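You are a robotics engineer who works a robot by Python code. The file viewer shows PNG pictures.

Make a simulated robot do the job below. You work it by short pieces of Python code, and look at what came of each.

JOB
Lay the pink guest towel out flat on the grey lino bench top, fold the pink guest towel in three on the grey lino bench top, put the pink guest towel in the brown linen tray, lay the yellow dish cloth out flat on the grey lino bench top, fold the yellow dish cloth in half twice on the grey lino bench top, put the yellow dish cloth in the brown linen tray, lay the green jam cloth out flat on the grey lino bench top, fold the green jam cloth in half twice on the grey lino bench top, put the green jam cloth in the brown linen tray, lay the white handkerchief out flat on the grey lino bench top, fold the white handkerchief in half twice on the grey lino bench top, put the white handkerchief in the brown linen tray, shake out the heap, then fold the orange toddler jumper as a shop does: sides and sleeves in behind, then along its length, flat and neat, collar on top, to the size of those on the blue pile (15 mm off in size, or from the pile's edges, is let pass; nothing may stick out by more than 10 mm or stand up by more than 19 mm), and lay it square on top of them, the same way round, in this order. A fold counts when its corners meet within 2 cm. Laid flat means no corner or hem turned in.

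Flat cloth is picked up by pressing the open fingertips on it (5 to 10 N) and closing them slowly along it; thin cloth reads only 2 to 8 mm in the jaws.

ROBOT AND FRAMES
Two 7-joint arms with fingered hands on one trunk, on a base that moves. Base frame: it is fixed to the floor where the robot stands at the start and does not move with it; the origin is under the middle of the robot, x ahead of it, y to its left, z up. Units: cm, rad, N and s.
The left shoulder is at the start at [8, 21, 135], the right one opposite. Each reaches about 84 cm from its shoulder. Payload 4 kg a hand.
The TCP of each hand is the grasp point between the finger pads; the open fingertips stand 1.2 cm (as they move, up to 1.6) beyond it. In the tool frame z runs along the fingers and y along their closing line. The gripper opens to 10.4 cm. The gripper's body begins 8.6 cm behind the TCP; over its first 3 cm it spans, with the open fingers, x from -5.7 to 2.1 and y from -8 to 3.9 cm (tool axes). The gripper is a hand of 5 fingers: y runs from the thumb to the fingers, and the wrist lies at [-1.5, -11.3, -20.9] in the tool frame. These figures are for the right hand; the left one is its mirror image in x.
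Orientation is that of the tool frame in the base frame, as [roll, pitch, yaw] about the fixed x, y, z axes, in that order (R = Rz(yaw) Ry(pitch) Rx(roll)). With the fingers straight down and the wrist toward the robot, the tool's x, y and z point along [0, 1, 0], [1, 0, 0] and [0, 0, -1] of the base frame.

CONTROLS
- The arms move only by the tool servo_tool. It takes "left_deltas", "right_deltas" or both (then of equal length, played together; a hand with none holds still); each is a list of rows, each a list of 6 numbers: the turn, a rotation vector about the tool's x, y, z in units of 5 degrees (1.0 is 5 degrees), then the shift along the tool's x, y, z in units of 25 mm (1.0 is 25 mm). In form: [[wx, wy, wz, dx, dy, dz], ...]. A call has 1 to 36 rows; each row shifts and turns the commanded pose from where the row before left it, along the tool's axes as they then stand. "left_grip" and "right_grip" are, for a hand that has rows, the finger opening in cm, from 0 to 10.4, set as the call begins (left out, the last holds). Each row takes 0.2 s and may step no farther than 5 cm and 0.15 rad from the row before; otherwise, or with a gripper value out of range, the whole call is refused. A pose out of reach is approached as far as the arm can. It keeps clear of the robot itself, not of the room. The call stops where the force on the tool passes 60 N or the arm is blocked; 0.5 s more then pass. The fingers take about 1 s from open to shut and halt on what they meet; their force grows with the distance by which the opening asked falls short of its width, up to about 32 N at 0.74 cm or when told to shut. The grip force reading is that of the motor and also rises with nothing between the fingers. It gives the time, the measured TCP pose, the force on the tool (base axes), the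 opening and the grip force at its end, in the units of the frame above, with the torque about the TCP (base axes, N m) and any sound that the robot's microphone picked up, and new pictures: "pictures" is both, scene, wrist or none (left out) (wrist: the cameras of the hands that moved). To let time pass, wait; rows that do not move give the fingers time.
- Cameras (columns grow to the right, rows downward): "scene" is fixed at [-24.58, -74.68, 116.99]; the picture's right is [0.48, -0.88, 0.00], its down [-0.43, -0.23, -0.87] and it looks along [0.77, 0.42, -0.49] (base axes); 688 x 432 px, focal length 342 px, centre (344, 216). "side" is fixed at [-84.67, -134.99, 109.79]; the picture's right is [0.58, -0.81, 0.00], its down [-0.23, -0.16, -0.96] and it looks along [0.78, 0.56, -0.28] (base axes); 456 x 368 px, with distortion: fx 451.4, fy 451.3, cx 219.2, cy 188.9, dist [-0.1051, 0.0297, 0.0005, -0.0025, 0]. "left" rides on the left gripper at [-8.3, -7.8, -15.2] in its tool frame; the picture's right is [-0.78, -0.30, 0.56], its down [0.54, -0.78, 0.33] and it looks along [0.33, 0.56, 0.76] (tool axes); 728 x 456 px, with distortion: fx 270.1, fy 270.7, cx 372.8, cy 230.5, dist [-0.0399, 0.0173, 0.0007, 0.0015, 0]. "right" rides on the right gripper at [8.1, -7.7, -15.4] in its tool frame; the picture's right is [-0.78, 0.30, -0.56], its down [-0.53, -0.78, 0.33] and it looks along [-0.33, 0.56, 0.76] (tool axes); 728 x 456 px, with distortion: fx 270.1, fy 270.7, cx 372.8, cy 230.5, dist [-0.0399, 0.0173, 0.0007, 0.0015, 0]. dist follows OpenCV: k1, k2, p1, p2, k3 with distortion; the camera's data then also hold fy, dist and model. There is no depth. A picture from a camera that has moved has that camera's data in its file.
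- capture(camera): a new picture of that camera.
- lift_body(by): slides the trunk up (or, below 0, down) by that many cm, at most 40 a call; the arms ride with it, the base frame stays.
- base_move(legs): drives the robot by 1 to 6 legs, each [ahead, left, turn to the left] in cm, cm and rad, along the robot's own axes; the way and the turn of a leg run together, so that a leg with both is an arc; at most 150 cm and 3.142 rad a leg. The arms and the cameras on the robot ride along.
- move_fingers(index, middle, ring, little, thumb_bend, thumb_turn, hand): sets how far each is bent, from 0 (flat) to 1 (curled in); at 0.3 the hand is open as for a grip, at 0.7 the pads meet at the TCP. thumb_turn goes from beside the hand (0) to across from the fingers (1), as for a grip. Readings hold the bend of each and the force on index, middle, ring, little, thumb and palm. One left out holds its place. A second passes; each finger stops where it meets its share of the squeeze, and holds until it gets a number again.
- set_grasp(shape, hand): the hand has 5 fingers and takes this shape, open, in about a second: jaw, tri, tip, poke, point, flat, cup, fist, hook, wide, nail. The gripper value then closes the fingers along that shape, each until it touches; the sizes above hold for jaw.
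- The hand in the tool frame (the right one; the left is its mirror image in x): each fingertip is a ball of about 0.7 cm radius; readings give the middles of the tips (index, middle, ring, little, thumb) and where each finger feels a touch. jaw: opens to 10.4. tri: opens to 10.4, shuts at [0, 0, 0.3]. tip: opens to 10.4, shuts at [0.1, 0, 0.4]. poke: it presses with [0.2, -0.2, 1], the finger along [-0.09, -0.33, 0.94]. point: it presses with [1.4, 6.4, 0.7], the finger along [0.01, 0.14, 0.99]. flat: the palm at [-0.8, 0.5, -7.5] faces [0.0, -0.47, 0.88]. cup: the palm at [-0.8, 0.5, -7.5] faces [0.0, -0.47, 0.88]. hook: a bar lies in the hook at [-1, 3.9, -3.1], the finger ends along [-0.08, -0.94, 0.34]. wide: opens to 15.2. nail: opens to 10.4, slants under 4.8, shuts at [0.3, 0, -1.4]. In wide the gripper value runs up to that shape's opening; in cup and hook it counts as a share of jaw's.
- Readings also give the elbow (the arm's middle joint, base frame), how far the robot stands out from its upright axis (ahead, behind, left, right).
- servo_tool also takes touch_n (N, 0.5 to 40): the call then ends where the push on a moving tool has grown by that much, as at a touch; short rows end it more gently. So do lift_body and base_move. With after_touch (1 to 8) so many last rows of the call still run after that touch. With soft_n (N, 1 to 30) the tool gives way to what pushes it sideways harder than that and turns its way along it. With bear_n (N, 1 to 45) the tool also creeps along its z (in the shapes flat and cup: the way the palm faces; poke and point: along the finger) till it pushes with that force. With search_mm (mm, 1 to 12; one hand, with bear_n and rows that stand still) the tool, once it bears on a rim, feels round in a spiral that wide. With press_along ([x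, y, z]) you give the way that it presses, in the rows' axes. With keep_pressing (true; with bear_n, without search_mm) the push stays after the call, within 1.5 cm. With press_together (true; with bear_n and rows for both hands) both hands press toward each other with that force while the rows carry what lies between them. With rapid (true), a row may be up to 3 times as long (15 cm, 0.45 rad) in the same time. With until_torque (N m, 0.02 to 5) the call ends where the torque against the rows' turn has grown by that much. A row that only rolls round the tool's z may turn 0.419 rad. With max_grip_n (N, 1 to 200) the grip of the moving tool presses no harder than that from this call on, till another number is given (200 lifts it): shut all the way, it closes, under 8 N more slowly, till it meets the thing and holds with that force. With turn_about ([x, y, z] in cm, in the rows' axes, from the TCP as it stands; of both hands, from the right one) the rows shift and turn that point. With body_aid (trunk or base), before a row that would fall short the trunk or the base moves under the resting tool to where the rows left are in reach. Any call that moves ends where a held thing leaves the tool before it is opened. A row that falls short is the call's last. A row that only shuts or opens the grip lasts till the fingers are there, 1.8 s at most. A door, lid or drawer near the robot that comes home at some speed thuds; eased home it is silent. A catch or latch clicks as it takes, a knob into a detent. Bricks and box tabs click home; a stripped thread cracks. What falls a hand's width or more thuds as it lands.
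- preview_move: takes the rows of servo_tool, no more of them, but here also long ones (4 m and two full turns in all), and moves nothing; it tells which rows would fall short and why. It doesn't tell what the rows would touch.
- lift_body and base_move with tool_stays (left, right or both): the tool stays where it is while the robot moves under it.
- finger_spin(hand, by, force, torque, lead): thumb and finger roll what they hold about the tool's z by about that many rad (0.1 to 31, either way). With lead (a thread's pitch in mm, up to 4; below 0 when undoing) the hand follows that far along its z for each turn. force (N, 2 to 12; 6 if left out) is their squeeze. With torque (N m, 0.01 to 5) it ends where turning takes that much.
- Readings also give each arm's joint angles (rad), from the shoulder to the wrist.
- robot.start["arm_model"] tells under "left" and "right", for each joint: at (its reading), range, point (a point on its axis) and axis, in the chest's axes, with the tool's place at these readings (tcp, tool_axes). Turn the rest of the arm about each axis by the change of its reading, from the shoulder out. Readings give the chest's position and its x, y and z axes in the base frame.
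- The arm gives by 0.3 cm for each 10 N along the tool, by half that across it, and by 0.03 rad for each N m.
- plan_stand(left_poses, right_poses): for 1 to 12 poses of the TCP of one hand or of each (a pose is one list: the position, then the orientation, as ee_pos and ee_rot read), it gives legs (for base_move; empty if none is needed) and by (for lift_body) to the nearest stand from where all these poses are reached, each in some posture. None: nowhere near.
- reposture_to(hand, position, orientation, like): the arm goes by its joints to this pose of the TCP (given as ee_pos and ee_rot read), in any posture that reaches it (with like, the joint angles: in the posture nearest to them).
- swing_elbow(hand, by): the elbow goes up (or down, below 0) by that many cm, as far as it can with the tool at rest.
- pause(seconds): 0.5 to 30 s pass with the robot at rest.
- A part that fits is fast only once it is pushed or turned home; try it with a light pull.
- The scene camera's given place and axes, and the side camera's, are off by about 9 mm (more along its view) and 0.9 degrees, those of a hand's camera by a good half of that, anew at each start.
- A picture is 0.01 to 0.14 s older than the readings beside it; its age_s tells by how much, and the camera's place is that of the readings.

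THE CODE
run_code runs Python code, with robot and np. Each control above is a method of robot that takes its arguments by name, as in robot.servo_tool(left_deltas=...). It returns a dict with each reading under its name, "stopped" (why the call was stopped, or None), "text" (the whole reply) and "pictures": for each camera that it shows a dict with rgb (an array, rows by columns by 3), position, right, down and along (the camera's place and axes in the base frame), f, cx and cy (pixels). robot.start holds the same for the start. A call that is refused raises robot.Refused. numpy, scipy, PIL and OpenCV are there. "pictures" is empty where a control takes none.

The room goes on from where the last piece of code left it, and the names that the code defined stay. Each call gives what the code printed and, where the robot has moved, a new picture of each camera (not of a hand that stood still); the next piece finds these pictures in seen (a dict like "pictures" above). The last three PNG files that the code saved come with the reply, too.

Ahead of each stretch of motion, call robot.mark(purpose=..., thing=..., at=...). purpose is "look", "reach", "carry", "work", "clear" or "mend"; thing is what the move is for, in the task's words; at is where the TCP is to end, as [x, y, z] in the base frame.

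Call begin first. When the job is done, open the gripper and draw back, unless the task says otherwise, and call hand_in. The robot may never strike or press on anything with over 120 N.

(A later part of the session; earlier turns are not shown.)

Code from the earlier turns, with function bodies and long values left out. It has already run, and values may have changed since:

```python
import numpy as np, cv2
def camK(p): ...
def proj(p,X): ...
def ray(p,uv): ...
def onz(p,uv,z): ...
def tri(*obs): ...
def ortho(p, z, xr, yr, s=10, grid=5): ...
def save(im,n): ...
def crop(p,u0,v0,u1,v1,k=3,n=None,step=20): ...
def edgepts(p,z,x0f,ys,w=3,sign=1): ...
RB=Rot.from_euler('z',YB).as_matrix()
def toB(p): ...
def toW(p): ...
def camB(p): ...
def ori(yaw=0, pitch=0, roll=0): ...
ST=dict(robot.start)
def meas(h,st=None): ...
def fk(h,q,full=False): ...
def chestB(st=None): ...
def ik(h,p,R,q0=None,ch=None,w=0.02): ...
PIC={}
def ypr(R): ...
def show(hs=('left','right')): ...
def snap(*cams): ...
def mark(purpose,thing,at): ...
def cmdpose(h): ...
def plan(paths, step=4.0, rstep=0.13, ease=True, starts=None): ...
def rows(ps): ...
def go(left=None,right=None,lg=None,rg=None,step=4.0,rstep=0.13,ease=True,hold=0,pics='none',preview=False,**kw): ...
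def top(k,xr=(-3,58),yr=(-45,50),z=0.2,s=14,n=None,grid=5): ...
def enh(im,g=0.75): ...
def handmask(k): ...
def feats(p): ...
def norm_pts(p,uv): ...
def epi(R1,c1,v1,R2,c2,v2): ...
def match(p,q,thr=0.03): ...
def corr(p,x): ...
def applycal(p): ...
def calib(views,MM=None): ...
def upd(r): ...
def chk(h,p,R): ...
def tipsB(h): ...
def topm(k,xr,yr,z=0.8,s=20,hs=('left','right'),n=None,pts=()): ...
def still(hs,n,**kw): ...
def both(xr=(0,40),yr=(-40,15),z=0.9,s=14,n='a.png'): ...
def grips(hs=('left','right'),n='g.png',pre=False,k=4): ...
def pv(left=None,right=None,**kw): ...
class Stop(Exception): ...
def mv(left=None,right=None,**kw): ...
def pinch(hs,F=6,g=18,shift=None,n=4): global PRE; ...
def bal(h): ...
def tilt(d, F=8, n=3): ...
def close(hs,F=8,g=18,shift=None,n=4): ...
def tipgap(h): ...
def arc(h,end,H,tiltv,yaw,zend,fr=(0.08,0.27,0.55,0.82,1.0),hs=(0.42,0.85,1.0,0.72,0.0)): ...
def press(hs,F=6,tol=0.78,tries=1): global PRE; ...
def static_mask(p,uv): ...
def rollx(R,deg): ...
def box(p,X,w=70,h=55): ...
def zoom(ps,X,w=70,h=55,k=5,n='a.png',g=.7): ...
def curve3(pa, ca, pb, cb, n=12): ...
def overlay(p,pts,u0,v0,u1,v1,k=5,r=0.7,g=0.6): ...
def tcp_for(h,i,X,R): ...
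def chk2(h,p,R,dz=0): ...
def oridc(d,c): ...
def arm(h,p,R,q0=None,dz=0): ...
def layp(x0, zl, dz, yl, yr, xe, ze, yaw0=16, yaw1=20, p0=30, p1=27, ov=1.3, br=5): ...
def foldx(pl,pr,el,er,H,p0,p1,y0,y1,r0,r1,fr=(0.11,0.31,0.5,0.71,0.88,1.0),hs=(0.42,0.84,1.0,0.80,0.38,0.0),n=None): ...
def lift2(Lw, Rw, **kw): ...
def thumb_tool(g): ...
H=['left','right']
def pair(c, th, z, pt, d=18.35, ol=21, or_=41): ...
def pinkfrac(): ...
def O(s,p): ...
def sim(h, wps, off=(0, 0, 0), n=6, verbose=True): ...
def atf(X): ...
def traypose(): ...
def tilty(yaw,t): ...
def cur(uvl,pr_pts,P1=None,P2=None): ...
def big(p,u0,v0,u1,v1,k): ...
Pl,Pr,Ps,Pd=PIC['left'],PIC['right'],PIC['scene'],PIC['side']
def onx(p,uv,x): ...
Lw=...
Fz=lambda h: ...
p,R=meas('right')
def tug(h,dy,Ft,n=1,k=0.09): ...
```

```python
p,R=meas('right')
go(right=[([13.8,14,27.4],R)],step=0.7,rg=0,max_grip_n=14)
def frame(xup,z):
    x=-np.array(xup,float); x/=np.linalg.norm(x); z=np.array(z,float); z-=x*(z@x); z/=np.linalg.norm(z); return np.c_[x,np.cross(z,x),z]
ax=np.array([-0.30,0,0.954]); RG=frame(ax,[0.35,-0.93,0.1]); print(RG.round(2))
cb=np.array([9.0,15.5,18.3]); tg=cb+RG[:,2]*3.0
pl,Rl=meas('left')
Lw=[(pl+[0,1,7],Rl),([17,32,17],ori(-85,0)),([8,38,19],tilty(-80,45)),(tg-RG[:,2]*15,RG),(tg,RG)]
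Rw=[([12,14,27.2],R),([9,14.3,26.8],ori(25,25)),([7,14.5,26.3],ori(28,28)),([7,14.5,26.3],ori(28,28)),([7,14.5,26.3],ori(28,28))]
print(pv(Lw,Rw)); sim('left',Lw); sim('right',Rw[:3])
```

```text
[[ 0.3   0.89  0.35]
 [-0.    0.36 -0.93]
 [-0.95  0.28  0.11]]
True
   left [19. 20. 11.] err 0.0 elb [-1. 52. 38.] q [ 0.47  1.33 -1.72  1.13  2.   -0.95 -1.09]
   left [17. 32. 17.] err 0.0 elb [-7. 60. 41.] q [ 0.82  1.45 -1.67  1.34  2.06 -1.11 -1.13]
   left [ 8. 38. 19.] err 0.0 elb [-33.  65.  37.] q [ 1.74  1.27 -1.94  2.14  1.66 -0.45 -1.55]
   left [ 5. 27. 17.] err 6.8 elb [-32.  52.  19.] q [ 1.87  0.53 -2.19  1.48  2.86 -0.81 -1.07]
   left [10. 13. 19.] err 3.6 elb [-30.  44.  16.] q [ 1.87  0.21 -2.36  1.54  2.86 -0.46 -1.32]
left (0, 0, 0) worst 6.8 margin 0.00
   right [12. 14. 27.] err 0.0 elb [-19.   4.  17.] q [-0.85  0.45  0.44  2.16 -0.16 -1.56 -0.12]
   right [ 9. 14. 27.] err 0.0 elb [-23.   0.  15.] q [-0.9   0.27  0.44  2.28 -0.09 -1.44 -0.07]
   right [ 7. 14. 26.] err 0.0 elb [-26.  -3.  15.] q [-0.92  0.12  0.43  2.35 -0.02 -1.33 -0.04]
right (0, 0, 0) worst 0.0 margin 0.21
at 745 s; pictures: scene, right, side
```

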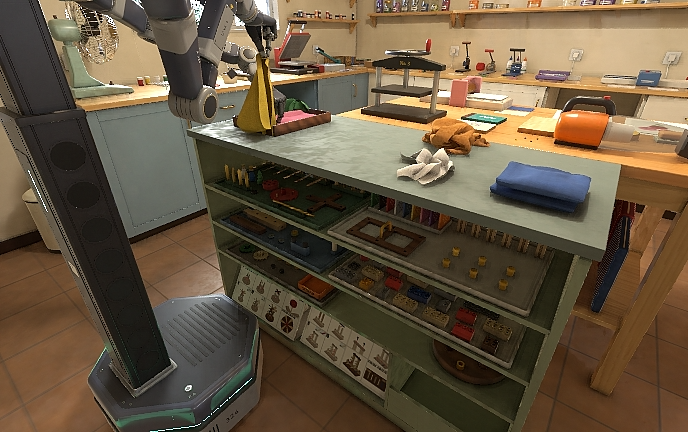

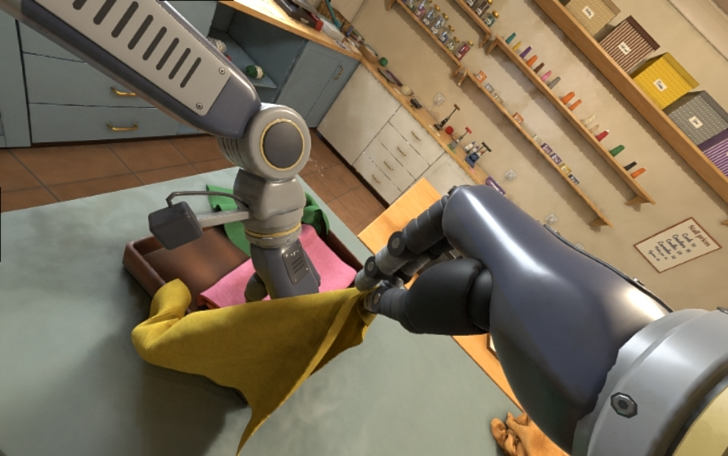

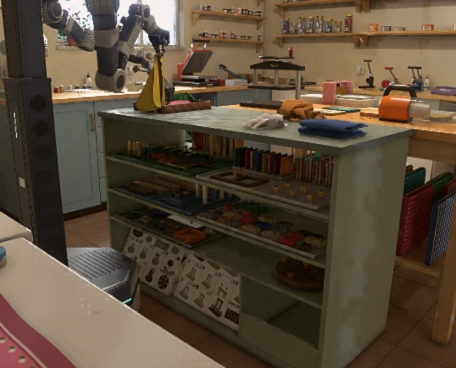

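```python
import time, linecache
for c in ['scene','side','left','right']:
    r=robot.capture(camera=c); upd(r)
show(H)
print(Lw,Rw,tg,cb)
import inspect
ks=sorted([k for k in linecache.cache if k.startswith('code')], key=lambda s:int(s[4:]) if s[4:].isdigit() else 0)
print(ks[-3:])
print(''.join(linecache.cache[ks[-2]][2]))
from PIL import Image
Image.fromarray(PIC['scene']['rgb']).resize((1376,864),Image.LANCZOS).save('s.png')
Image.fromarray(PIC['left']['rgb']).save('l.png')
Image.fromarray(PIC['right']['rgb']).save('r.png')
```

```text
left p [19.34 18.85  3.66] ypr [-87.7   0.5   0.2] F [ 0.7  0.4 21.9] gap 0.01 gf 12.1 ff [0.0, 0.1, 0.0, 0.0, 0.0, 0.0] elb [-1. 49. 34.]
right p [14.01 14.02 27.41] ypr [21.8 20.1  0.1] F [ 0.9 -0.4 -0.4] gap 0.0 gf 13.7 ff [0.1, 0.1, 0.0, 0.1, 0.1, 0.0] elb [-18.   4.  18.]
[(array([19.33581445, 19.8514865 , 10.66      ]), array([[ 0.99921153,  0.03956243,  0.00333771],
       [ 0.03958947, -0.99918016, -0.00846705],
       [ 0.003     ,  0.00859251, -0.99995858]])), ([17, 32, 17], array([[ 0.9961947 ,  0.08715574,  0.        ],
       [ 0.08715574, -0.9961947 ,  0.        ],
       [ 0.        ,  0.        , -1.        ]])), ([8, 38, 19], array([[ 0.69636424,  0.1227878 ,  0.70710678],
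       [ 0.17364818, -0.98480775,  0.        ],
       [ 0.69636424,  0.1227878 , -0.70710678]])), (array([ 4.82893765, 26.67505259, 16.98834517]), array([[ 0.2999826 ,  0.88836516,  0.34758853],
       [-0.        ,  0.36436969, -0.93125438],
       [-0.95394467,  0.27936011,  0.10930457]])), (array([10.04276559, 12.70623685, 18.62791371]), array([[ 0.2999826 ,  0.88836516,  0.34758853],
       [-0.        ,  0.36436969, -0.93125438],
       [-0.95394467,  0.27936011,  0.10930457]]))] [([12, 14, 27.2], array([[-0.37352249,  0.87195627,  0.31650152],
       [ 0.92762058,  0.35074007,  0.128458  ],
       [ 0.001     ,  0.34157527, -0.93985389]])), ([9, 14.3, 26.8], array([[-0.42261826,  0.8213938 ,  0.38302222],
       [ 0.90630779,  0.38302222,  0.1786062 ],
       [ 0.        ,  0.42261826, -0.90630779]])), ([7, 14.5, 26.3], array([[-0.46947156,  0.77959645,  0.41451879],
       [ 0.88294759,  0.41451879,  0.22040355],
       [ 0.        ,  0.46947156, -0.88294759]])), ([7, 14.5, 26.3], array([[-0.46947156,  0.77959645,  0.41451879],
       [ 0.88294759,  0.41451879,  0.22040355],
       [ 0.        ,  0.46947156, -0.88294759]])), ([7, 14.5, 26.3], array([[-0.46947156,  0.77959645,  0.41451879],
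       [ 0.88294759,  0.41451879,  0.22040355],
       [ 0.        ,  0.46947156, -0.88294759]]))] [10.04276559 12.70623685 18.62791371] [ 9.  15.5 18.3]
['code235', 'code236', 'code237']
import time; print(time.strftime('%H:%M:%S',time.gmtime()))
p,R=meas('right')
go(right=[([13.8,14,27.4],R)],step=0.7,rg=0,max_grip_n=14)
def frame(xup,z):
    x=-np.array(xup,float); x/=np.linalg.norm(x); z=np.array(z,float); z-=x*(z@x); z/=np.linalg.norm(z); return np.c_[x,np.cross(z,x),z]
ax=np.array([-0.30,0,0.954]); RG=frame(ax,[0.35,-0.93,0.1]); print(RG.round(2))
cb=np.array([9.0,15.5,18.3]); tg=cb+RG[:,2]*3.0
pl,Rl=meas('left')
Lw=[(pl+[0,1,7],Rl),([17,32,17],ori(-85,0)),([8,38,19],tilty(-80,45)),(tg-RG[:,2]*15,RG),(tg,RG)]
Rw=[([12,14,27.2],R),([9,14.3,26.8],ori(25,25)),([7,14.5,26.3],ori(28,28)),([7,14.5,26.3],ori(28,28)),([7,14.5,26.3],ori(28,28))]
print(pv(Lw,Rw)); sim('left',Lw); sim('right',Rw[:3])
at 745 s; pictures: s.png, l.png, r.png
```

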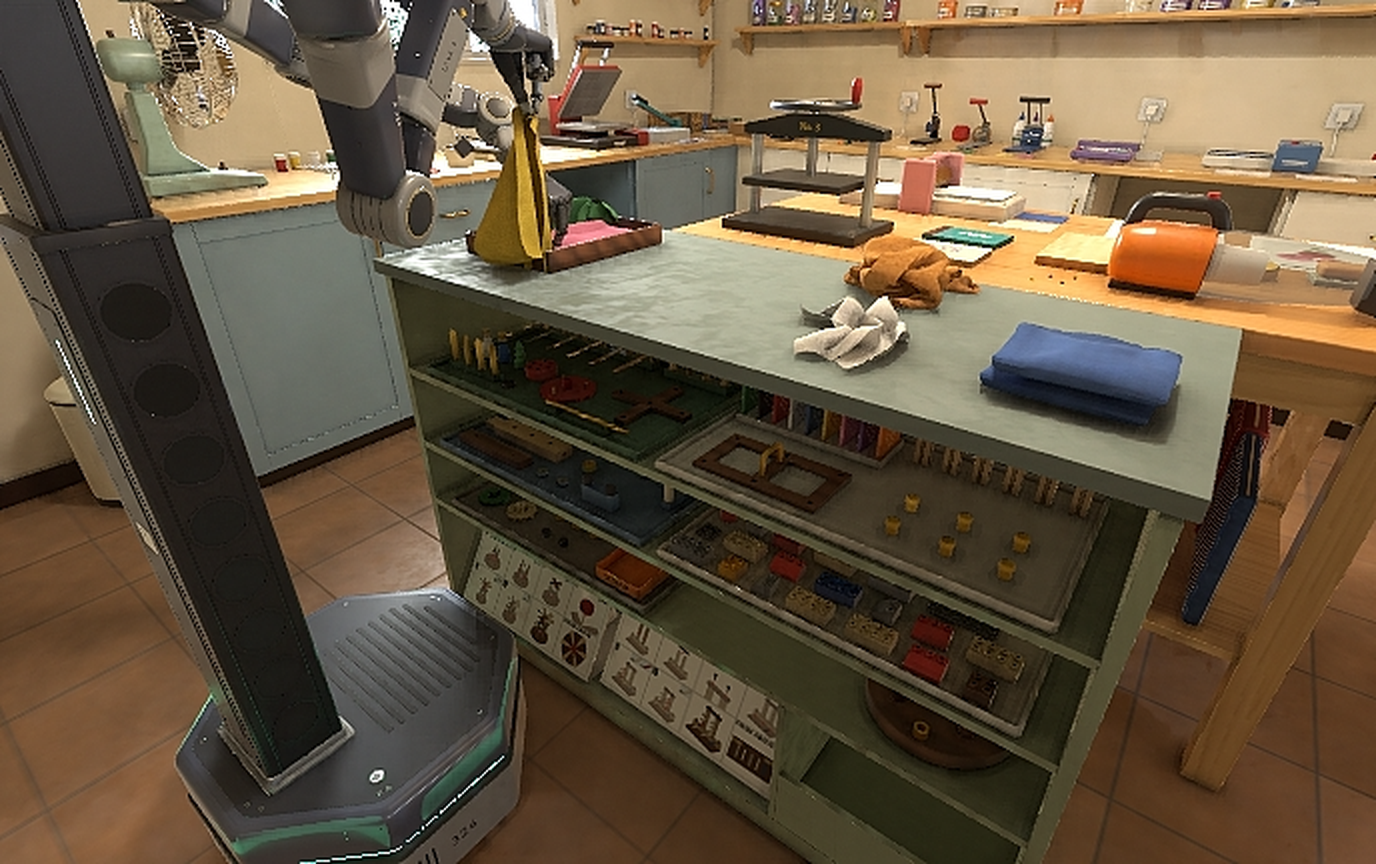

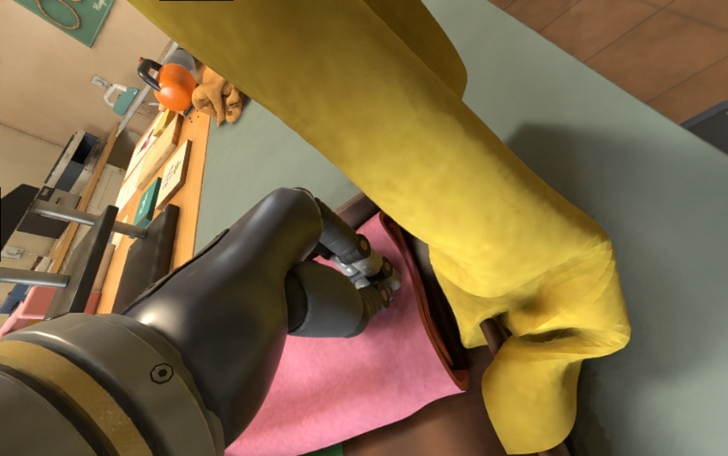

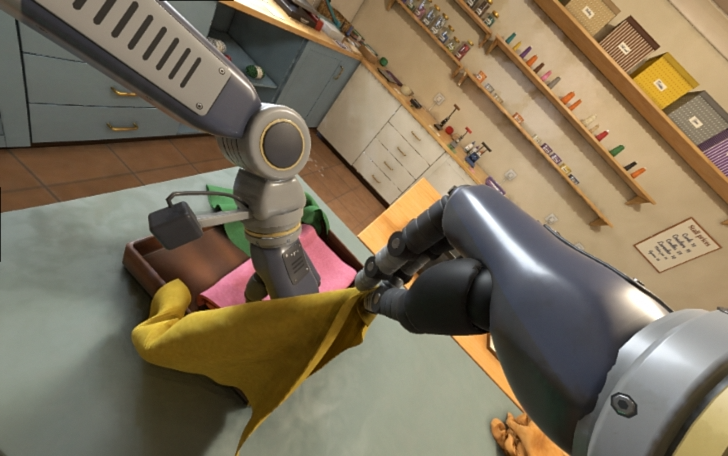

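```python
import os,glob
print(os.getcwd())
for f in sorted(glob.glob('*.png'),key=os.path.getmtime)[-40:]:
    print(f,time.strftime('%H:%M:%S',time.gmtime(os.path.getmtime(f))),Image.open(f).size)
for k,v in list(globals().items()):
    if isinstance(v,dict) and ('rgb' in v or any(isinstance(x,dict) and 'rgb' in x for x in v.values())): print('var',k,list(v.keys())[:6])
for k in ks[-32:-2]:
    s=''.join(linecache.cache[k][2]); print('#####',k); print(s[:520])
```

```text
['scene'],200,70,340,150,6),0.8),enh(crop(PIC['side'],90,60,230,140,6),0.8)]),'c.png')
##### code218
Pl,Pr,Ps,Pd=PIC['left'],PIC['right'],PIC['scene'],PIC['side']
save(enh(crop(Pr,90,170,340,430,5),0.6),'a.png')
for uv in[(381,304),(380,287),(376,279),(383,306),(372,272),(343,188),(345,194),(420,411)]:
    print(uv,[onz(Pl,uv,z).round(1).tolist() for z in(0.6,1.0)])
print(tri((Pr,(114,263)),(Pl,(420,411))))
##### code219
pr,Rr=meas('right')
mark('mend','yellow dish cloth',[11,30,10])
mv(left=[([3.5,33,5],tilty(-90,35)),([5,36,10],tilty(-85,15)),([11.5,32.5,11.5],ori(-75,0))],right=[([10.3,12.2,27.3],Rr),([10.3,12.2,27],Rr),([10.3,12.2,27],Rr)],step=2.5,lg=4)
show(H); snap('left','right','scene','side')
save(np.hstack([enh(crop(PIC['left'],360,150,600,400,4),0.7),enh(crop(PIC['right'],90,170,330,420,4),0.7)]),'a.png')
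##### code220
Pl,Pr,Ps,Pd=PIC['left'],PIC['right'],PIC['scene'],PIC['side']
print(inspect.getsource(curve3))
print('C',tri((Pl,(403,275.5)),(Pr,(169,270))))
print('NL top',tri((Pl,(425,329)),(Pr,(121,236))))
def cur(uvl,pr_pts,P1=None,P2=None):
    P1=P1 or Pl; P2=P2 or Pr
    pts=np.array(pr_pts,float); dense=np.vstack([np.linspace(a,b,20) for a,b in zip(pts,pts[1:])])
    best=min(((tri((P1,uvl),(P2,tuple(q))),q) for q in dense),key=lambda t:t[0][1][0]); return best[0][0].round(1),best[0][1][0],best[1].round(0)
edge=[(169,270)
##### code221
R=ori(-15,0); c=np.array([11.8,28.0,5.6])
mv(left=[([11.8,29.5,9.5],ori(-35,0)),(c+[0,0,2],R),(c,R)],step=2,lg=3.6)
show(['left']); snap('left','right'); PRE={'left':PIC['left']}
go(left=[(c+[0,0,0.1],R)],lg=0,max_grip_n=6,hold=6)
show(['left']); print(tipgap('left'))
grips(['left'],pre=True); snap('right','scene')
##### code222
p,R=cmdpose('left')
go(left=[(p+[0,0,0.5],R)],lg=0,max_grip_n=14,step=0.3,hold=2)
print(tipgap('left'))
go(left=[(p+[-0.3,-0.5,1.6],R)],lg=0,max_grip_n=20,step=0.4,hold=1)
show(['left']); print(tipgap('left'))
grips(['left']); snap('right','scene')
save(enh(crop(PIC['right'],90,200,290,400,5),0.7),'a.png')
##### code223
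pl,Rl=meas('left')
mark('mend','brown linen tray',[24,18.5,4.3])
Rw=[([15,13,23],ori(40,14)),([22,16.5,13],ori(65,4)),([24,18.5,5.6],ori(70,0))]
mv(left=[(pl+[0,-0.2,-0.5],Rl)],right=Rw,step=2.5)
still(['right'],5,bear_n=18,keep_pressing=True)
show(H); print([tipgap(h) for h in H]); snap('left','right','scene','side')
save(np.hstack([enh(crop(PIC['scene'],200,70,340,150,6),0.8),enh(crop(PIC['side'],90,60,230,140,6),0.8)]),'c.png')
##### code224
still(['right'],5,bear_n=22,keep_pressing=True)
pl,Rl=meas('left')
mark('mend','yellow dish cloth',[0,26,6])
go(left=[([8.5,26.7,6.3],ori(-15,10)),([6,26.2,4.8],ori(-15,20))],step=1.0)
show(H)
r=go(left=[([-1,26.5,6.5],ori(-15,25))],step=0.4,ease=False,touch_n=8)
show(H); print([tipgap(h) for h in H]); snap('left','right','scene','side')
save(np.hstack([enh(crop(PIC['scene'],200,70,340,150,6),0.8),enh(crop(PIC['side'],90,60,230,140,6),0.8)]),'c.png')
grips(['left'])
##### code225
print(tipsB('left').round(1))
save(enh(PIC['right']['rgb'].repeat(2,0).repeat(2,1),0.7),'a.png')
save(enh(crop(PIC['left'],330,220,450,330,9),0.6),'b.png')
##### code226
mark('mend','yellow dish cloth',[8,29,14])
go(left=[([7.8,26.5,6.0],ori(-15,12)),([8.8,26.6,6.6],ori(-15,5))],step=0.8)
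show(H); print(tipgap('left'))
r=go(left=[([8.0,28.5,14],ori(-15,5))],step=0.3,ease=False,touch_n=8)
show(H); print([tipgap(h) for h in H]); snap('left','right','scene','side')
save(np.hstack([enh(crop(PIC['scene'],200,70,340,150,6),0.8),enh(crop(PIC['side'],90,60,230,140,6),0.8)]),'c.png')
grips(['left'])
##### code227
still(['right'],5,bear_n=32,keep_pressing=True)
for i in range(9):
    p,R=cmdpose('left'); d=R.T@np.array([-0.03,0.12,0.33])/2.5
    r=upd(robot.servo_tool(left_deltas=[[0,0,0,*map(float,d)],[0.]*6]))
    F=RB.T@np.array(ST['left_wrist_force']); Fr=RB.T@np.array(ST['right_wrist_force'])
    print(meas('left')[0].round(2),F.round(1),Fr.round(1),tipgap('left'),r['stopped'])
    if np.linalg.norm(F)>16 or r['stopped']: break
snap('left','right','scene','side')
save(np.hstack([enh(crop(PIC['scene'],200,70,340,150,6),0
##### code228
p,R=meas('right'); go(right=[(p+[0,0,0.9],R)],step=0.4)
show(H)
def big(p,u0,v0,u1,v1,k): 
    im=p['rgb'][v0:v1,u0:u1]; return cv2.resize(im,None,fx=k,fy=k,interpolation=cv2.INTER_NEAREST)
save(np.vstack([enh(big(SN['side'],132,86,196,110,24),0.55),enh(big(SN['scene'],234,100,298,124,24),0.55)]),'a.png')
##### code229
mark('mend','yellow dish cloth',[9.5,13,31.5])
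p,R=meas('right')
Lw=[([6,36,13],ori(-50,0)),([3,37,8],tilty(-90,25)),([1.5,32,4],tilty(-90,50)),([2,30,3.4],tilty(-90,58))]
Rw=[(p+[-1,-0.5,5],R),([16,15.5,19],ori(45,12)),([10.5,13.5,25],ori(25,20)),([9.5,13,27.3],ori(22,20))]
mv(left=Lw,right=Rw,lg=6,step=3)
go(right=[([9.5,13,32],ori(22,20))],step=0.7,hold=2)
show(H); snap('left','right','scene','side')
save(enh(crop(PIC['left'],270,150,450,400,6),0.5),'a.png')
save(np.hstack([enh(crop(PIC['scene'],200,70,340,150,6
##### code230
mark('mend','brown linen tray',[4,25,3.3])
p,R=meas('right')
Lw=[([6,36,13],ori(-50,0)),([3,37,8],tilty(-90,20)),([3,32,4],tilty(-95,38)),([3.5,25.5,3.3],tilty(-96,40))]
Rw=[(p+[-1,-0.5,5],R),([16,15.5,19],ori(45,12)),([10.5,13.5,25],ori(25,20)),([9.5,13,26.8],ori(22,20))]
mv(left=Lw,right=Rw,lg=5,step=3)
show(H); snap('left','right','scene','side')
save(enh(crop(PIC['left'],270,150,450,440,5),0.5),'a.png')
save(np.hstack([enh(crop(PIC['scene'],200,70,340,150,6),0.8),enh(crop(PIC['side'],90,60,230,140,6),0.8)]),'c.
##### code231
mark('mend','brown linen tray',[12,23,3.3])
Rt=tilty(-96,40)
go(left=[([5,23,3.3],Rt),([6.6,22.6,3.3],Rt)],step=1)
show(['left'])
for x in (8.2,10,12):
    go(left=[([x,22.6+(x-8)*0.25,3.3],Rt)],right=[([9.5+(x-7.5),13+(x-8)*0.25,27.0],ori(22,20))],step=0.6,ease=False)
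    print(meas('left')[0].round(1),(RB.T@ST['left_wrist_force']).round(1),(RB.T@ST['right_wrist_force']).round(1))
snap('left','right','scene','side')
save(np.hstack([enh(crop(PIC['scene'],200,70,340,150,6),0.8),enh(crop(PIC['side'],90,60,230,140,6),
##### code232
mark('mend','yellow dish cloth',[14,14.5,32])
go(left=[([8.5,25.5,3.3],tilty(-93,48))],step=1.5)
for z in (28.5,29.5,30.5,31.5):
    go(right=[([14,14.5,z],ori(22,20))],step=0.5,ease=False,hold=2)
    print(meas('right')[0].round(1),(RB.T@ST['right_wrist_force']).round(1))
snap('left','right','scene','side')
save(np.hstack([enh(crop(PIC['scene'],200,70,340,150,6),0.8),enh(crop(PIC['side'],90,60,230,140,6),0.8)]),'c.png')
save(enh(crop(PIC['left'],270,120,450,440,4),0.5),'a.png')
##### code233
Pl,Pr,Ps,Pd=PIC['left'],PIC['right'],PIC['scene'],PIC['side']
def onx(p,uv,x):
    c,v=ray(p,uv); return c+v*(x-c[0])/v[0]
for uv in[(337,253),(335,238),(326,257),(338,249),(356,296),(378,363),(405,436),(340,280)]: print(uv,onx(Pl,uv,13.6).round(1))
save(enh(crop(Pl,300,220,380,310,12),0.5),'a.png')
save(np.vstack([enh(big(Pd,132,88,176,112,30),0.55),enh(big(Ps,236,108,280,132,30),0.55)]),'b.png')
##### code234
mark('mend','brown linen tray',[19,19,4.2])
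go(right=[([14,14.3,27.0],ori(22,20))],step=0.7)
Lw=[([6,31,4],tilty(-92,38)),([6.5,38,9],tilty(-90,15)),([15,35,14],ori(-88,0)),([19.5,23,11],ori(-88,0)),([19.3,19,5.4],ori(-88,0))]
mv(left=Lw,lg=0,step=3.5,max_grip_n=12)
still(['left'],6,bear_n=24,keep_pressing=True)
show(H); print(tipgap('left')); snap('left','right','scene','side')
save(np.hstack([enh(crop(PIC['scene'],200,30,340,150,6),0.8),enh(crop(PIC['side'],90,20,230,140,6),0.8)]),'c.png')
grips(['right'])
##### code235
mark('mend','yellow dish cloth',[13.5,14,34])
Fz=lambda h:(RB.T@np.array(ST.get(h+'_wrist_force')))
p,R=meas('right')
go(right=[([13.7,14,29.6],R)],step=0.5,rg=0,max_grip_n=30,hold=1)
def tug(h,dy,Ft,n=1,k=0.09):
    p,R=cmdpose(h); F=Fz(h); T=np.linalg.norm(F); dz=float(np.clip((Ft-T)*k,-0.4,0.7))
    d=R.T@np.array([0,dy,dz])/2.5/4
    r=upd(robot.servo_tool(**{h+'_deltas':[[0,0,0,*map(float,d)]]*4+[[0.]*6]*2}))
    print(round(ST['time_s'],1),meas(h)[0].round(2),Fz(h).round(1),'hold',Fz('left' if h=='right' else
at 745 s; pictures: none, as the robot has not moved
```

```python
print([ (os.path.basename(f)) for f in sorted(glob.glob('*.png'),key=os.path.getmtime)])
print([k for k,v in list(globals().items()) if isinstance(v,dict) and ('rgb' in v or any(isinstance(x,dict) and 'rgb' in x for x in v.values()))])
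print(Pl['rgb'].shape)
save(enh(crop(Pl,270,120,450,440,4),0.5),'a.png')
save(enh(crop(Pl,300,220,420,400,7),0.45),'b.png')
save(enh(crop(PIC['left'],360,180,660,456,4),0.6),'c.png')
```

```text
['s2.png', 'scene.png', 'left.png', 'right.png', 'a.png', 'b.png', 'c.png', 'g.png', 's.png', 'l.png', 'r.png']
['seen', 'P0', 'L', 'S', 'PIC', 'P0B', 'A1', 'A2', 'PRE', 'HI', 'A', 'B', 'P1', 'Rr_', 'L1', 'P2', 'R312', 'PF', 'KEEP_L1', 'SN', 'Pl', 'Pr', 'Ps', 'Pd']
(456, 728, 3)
at 745 s; pictures: a.png, b.png, c.png
```

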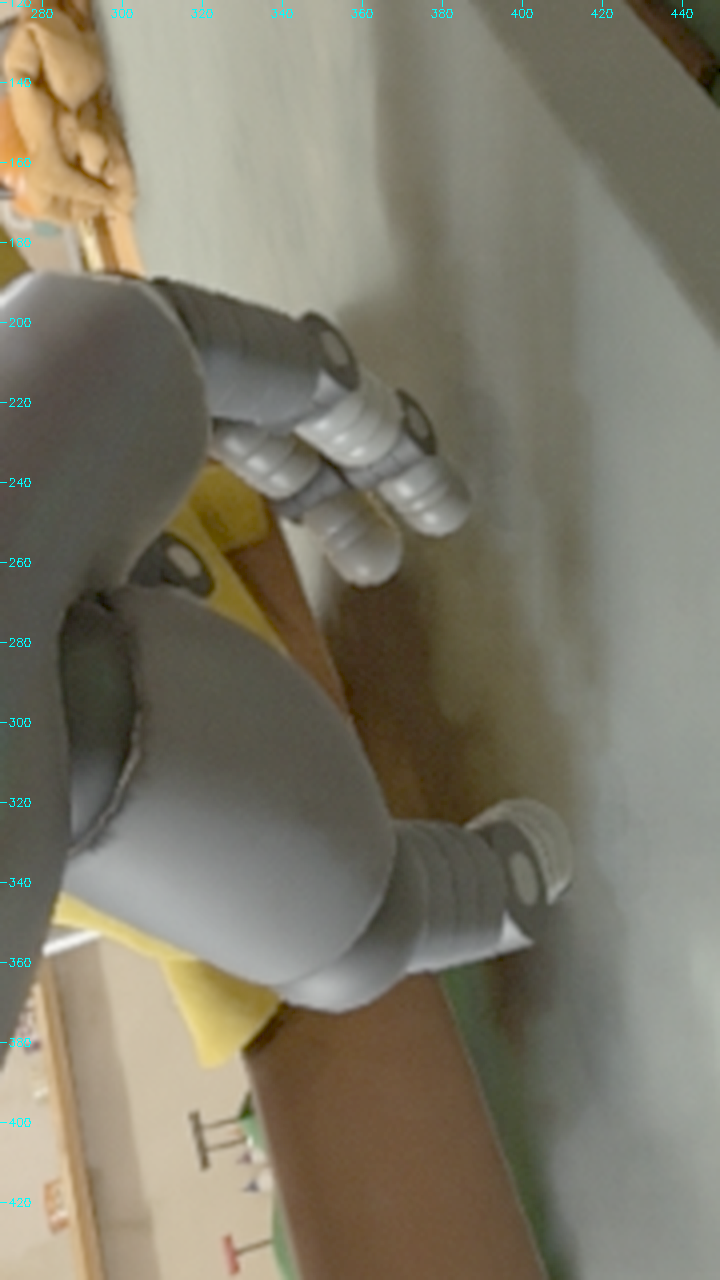

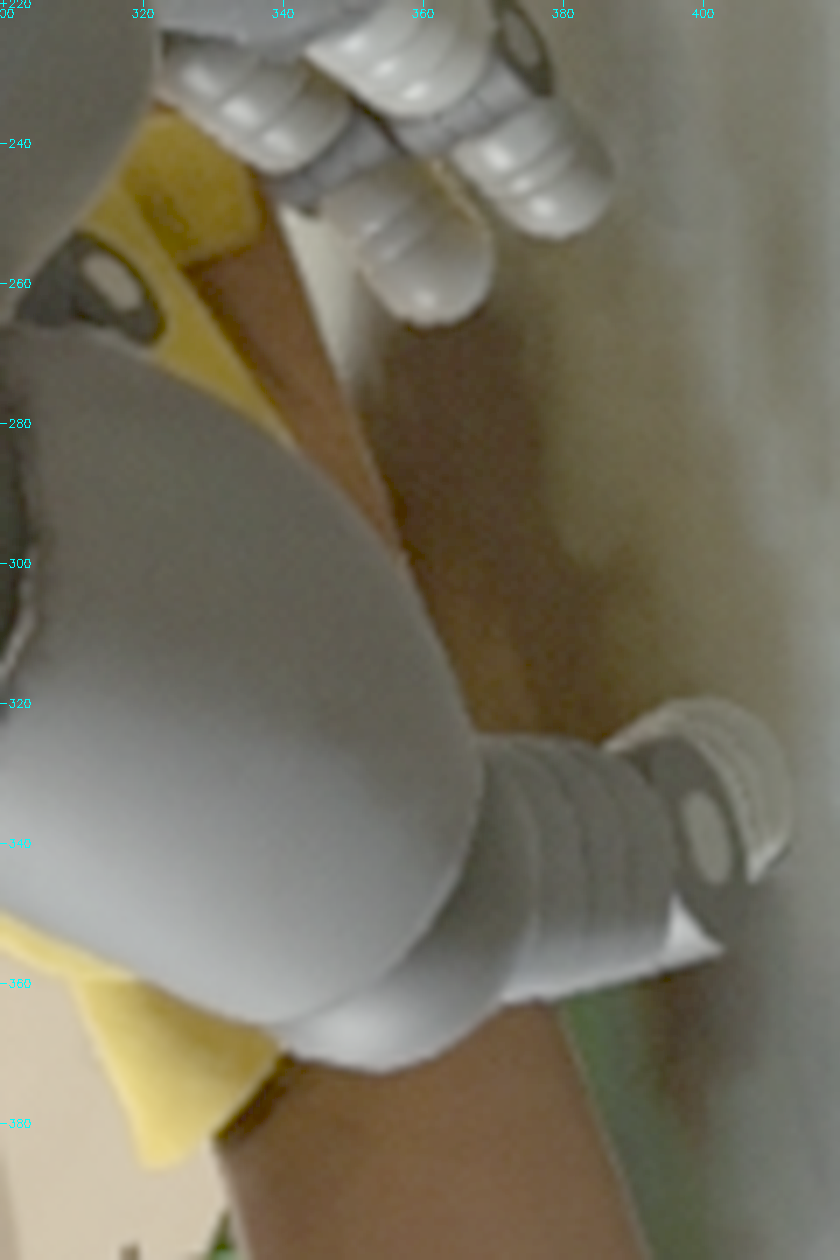

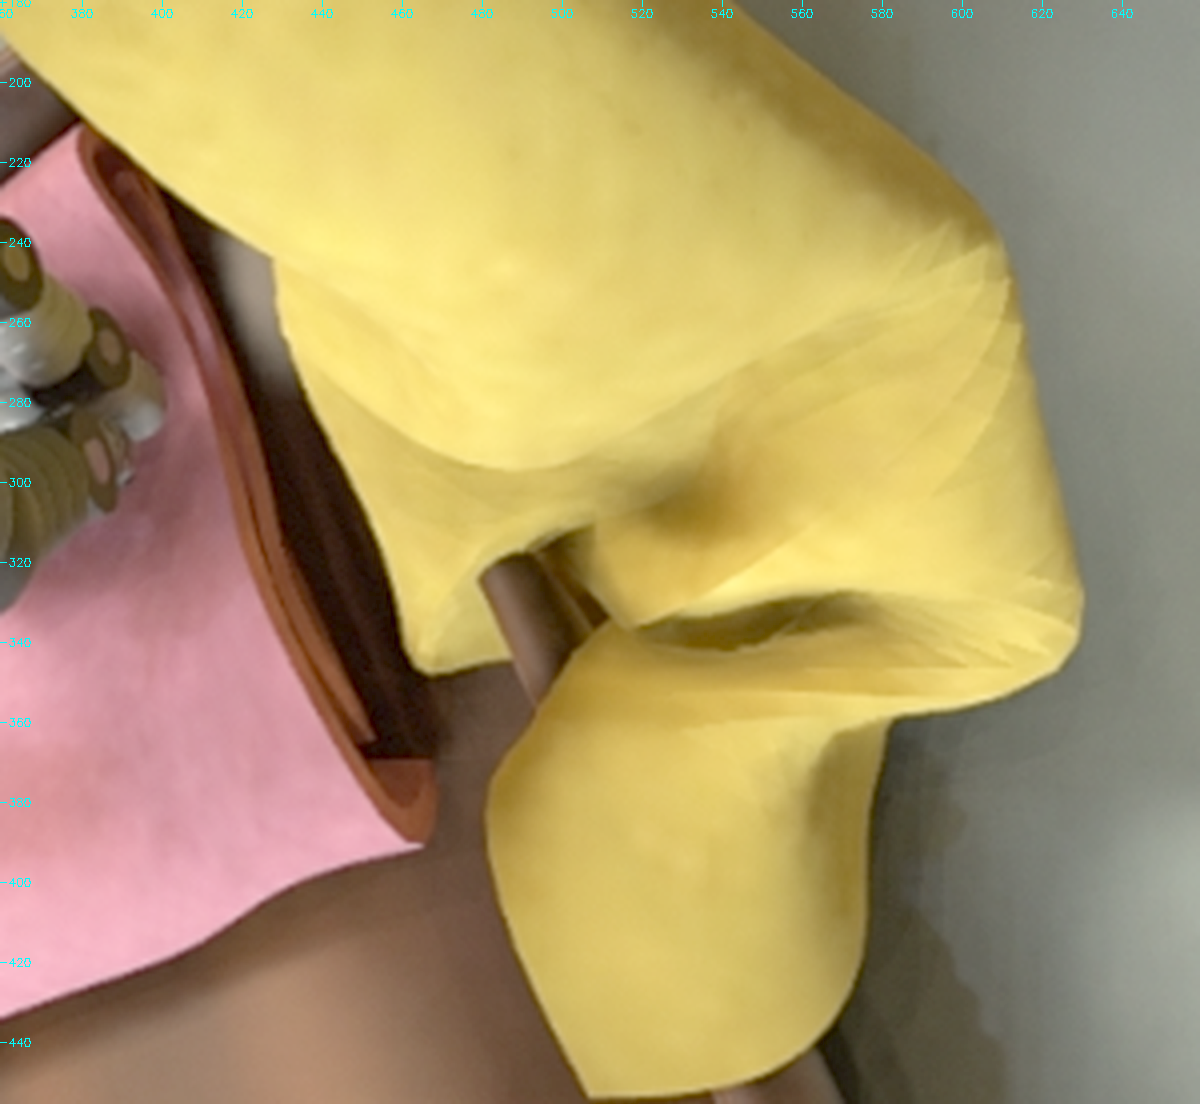

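```python
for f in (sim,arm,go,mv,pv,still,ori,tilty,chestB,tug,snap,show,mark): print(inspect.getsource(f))
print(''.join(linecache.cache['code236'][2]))
print(chestB())
```

```text
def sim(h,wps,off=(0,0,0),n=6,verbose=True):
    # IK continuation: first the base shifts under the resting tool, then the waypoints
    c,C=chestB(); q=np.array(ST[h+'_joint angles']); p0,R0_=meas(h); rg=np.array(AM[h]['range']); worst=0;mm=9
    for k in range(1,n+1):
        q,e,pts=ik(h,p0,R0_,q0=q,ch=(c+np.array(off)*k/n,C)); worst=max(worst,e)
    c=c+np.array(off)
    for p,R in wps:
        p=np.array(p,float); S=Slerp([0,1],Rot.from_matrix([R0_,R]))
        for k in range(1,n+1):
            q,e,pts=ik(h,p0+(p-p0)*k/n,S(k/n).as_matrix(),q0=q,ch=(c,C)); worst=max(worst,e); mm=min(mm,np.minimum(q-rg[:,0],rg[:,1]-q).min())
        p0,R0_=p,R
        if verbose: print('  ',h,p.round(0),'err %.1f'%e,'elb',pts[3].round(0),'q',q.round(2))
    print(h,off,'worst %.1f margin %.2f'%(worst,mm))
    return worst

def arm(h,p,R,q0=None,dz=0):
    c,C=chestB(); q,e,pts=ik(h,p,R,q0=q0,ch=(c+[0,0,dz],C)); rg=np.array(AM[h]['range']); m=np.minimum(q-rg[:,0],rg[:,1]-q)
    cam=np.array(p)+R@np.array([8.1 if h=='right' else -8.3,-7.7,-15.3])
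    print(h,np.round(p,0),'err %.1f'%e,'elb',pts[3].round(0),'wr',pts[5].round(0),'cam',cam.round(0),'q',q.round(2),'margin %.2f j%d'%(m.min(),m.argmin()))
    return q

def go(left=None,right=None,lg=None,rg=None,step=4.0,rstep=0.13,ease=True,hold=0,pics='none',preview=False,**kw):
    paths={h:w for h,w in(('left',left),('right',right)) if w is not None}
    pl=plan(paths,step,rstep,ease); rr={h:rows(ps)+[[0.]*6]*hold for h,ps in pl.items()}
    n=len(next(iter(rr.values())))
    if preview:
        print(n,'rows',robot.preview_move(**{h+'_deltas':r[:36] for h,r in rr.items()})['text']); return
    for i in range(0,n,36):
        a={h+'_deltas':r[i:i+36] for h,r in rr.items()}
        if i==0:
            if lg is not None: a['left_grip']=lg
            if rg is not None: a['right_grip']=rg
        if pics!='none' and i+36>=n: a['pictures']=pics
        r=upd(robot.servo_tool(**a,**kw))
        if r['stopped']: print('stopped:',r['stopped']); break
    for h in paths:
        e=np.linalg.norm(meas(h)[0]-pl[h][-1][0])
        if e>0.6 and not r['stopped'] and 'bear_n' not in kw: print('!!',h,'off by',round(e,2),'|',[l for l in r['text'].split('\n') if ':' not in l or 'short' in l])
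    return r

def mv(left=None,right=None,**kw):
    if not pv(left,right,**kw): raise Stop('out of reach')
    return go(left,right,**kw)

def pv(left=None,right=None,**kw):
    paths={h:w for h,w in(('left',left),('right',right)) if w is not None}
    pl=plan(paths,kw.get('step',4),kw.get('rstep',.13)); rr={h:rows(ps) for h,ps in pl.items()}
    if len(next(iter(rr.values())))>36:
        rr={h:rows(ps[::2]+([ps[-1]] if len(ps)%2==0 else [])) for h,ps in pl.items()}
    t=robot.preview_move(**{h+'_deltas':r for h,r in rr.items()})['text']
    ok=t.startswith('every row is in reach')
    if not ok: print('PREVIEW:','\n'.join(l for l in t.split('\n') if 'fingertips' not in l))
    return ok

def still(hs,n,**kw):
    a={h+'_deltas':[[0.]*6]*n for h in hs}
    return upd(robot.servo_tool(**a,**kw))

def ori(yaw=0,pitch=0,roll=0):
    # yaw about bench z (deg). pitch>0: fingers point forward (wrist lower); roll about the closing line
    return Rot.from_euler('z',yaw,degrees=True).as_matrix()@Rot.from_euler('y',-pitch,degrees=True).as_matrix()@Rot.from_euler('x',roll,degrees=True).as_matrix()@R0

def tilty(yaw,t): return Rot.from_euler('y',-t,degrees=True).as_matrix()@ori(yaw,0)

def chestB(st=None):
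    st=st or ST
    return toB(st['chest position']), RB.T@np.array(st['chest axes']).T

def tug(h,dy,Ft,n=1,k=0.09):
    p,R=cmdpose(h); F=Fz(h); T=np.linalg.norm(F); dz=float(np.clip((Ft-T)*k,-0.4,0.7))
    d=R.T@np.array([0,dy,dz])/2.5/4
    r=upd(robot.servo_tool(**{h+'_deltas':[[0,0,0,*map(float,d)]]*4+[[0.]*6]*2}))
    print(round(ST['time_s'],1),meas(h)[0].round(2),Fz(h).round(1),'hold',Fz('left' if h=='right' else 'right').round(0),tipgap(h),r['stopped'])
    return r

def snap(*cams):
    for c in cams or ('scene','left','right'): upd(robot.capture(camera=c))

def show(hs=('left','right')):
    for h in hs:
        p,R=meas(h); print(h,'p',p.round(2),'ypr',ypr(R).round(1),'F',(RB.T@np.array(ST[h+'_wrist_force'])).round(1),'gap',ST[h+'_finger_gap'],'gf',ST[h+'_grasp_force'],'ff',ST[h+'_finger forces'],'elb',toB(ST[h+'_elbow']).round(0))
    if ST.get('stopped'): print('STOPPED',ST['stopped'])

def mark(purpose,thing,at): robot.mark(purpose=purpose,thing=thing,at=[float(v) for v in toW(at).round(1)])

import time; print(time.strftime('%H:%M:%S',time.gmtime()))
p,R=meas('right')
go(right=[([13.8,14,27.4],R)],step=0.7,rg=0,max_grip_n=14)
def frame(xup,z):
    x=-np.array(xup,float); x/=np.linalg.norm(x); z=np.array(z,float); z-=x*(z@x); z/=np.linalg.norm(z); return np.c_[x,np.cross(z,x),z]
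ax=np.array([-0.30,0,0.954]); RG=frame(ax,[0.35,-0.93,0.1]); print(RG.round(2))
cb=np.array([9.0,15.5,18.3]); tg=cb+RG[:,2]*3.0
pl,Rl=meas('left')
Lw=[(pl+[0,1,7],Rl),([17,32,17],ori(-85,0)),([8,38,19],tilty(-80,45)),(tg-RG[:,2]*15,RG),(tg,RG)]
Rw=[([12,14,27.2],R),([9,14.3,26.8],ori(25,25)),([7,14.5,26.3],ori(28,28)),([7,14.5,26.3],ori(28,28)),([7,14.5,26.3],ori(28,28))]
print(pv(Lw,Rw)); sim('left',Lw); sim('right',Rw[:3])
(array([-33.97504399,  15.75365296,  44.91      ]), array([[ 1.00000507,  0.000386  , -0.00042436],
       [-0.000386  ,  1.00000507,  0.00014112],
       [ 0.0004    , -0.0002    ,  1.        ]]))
at 745 s; pictures: none, as the robot has not moved
```

```python
piv=np.array([13.6,13.5,1.0])
def arcp(az,el,L=27.5): 
    a,e=np.radians([az,el]); return piv+L*np.array([np.cos(a)*np.cos(e),np.sin(a)*np.cos(e),np.sin(e)])
for off in [(0,0,0),(0,0,8),(-6,6,0),(-6,6,4)]:
    for name,W in [('az225',[(arcp(225,70),ori(45,20)),(arcp(225,45),ori(65,25))]),('az205',[(arcp(205,70),ori(45,20)),(arcp(205,45),ori(65,20,0))])]:
        print(name,[w[0].round(1) for w in W]); sim('right',W,off)
    sim('left',[meas('left')],off,verbose=False)
```

```text
az225 [array([ 6.9,  6.8, 26.8]), array([-0.2, -0.2, 20.4])]
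   right [ 7.  7. 27.] err 0.0 elb [-18.   1.  17.] q [-0.51  0.41  0.66  2.27  0.55 -1.89 -0.59]
   right [-0. -0. 20.] err 0.0 elb [-25.  -5.  15.] q [ 0.27  0.09  0.34  2.14  1.23 -2.01 -1.03]
right (0, 0, 0) worst 0.0 margin 0.00
az205 [array([ 5.1,  9.5, 26.8]), array([-4. ,  5.3, 20.4])]
   right [ 5. 10. 27.] err 0.0 elb [-20.   1.  16.] q [-0.63  0.35  0.63  2.34  0.49 -1.84 -0.5 ]
   right [-4.  5. 20.] err 0.0 elb [-31.  -6.  15.] q [-0.48 -0.11  0.82  2.36  1.13 -1.82 -0.88]
right (0, 0, 0) worst 0.0 margin 0.17
left (0, 0, 0) worst 0.0 margin 0.83
az225 [array([ 6.9,  6.8, 26.8]), array([-0.2, -0.2, 20.4])]
   right [ 7.  7. 27.] err 0.0 elb [-27.  -4.  23.] q [-0.6   0.04  0.69  2.19  0.68 -1.48 -0.67]
   right [-0. -0. 20.] err 0.0 elb [-32.  -6.  23.] q [-0.42 -0.15  0.92  1.98  1.24 -1.74 -1.3 ]
right (0, 0, 8) worst 0.0 margin 0.27
az205 [array([ 5.1,  9.5, 26.8]), array([-4. ,  5.3, 20.4])]
   right [ 5. 10. 27.] err 0.0 elb [-29.  -6.  23.] q [-0.69 -0.05  0.62  2.25  0.61 -1.39 -0.55]
   right [-4.  5. 20.] err 0.0 elb [-39. -12.  26.] q [-0.58 -0.44  0.72  2.19  1.18 -1.38 -1.1 ]
right (0, 0, 8) worst 0.0 margin 0.31
left (0, 0, 8) worst 0.0 margin 0.69
az225 [array([ 6.9,  6.8, 26.8]), array([-0.2, -0.2, 20.4])]
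   right [ 7.  7. 27.] err 0.0 elb [-18.   6.  19.] q [-0.28  0.58  0.67  2.02  0.58 -1.96 -0.79]
   right [-0. -0. 20.] err 0.0 elb [-26.  -4.  16.] q [ 0.63  0.34  0.01  1.84  1.25 -2.01 -1.09]
right (-6, 6, 0) worst 0.0 margin 0.00
az205 [array([ 5.1,  9.5, 26.8]), array([-4. ,  5.3, 20.4])]
   right [ 5. 10. 27.] err 0.0 elb [-20.   7.  18.] q [-0.37  0.52  0.66  2.11  0.57 -1.93 -0.72]
   right [-4.  5. 20.] err 0.0 elb [-28.  -1.  15.] q [ 0.41  0.19  0.11  2.09  1.14 -2.01 -0.98]
right (-6, 6, 0) worst 0.0 margin 0.00
left (-6, 6, 0) worst 0.0 margin 0.42
az225 [array([ 6.9,  6.8, 26.8]), array([-0.2, -0.2, 20.4])]
   right [ 7.  7. 27.] err 0.0 elb [-22.   6.  21.] q [-0.31  0.44  0.7   1.99  0.64 -1.82 -0.85]
   right [-0. -0. 20.] err 0.0 elb [-26.  -1.  19.] q [ 0.43  0.26  0.25  1.78  1.15 -2.01 -1.25]
right (-6, 6, 4) worst 0.0 margin 0.00
az205 [array([ 5.1,  9.5, 26.8]), array([-4. ,  5.3, 20.4])]
   right [ 5. 10. 27.] err 0.0 elb [-24.   6.  20.] q [-0.41  0.37  0.69  2.08  0.63 -1.77 -0.77]
   right [-4.  5. 20.] err 0.0 elb [-30.   3.  19.] q [-0.27  0.12  0.83  2.04  1.02 -1.99 -1.17]
right (-6, 6, 4) worst 0.0 margin 0.01
left (-6, 6, 4) worst 0.0 margin 0.20
at 745 s; pictures: none, as the robot has not moved
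```

```python
mark('mend','yellow dish cloth',arcp(205,45,29))
still(['left'],5,bear_n=34,keep_pressing=True)
r=mv(right=[(arcp(205,70,26.3),ori(45,20)),(arcp(205,45,26.3),ori(65,20))],step=2.0,rg=0,max_grip_n=30)
show(H)
def tugd(h,dirn,Ft,k=0.09,mx=0.8):
    p,R=cmdpose(h); T=np.linalg.norm(Fz(h)); s=float(np.clip((Ft-T)*k,-0.4,mx)); dirn=np.array(dirn,float)/np.linalg.norm(dirn)
    d=R.T@(dirn*s)/2.5/3
    r=upd(robot.servo_tool(**{h+'_deltas':[[0,0,0,*map(float,d)]]*3+[[0.]*6]*1}))
    print(round(ST['time_s'],1),meas(h)[0].round(2),Fz(h).round(1),'hold',Fz('left' if h=='right' else 'right').round(0),tipgap(h),r['stopped'])
    return np.linalg.norm(Fz(h))
for i in range(6):
    T=tugd('right',arcp(205,45)-piv,11)
    if T>9: break
snap('left','right','scene','side')
save(np.hstack([enh(crop(PIC['scene'],200,50,340,150,6),0.8),enh(crop(PIC['side'],90,40,230,140,6),0.8)]),'c.png')
save(enh(crop(PIC['left'],360,180,660,456,4),0.6),'a.png')
```

```text
stopped: stopped in row 4 (right hand): the force on the tool passed its limit at 78 N (the readings are from after the stop); the commanded pose is now the measured one
left p [19.52 18.69  3.89] ypr [-87.6   0.7   0.3] F [0.1 0.9 6.6] gap 0.01 gf 12.0 ff [0.0, 0.0, 0.0, 0.0, 0.0, 0.0] elb [-1. 49. 34.]
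right p [12.04 12.9  27.15] ypr [27.4 20.3 -0.4] F [0.1 0.4 0.5] gap 0.0 gf 30.0 ff [0.0, 0.1, 0.1, 0.0, 0.0, 0.0] elb [-19.   3.  16.]
STOPPED stopped in row 4 (right hand): the force on the tool passed its limit at 78 N (the readings are from after the stop); the commanded pose is now the measured one
749.1 [11.38 12.53 27.84] [-0.2 -0.1 -1.2] hold [-0.  1.  9.] [0.72, 1.1] None
750.3 [10.97 12.49 28.18] [ 1.  -0.1 -2.3] hold [0. 1. 8.] [0.72, 1.1] None
751.6 [10.53 12.41 28.56] [ 1.3 -0.7 -6.6] hold [-1.  0.  9.] [0.72, 1.1] None
752.7 [10.31 12.16 28.84] [ 1.2  0.2 -9.9] hold [-1. -0. 10.] [0.68, 1.06] None
at 753 s; hardest force stop 78 N; pictures: scene, right, side, c.png, a.png
```

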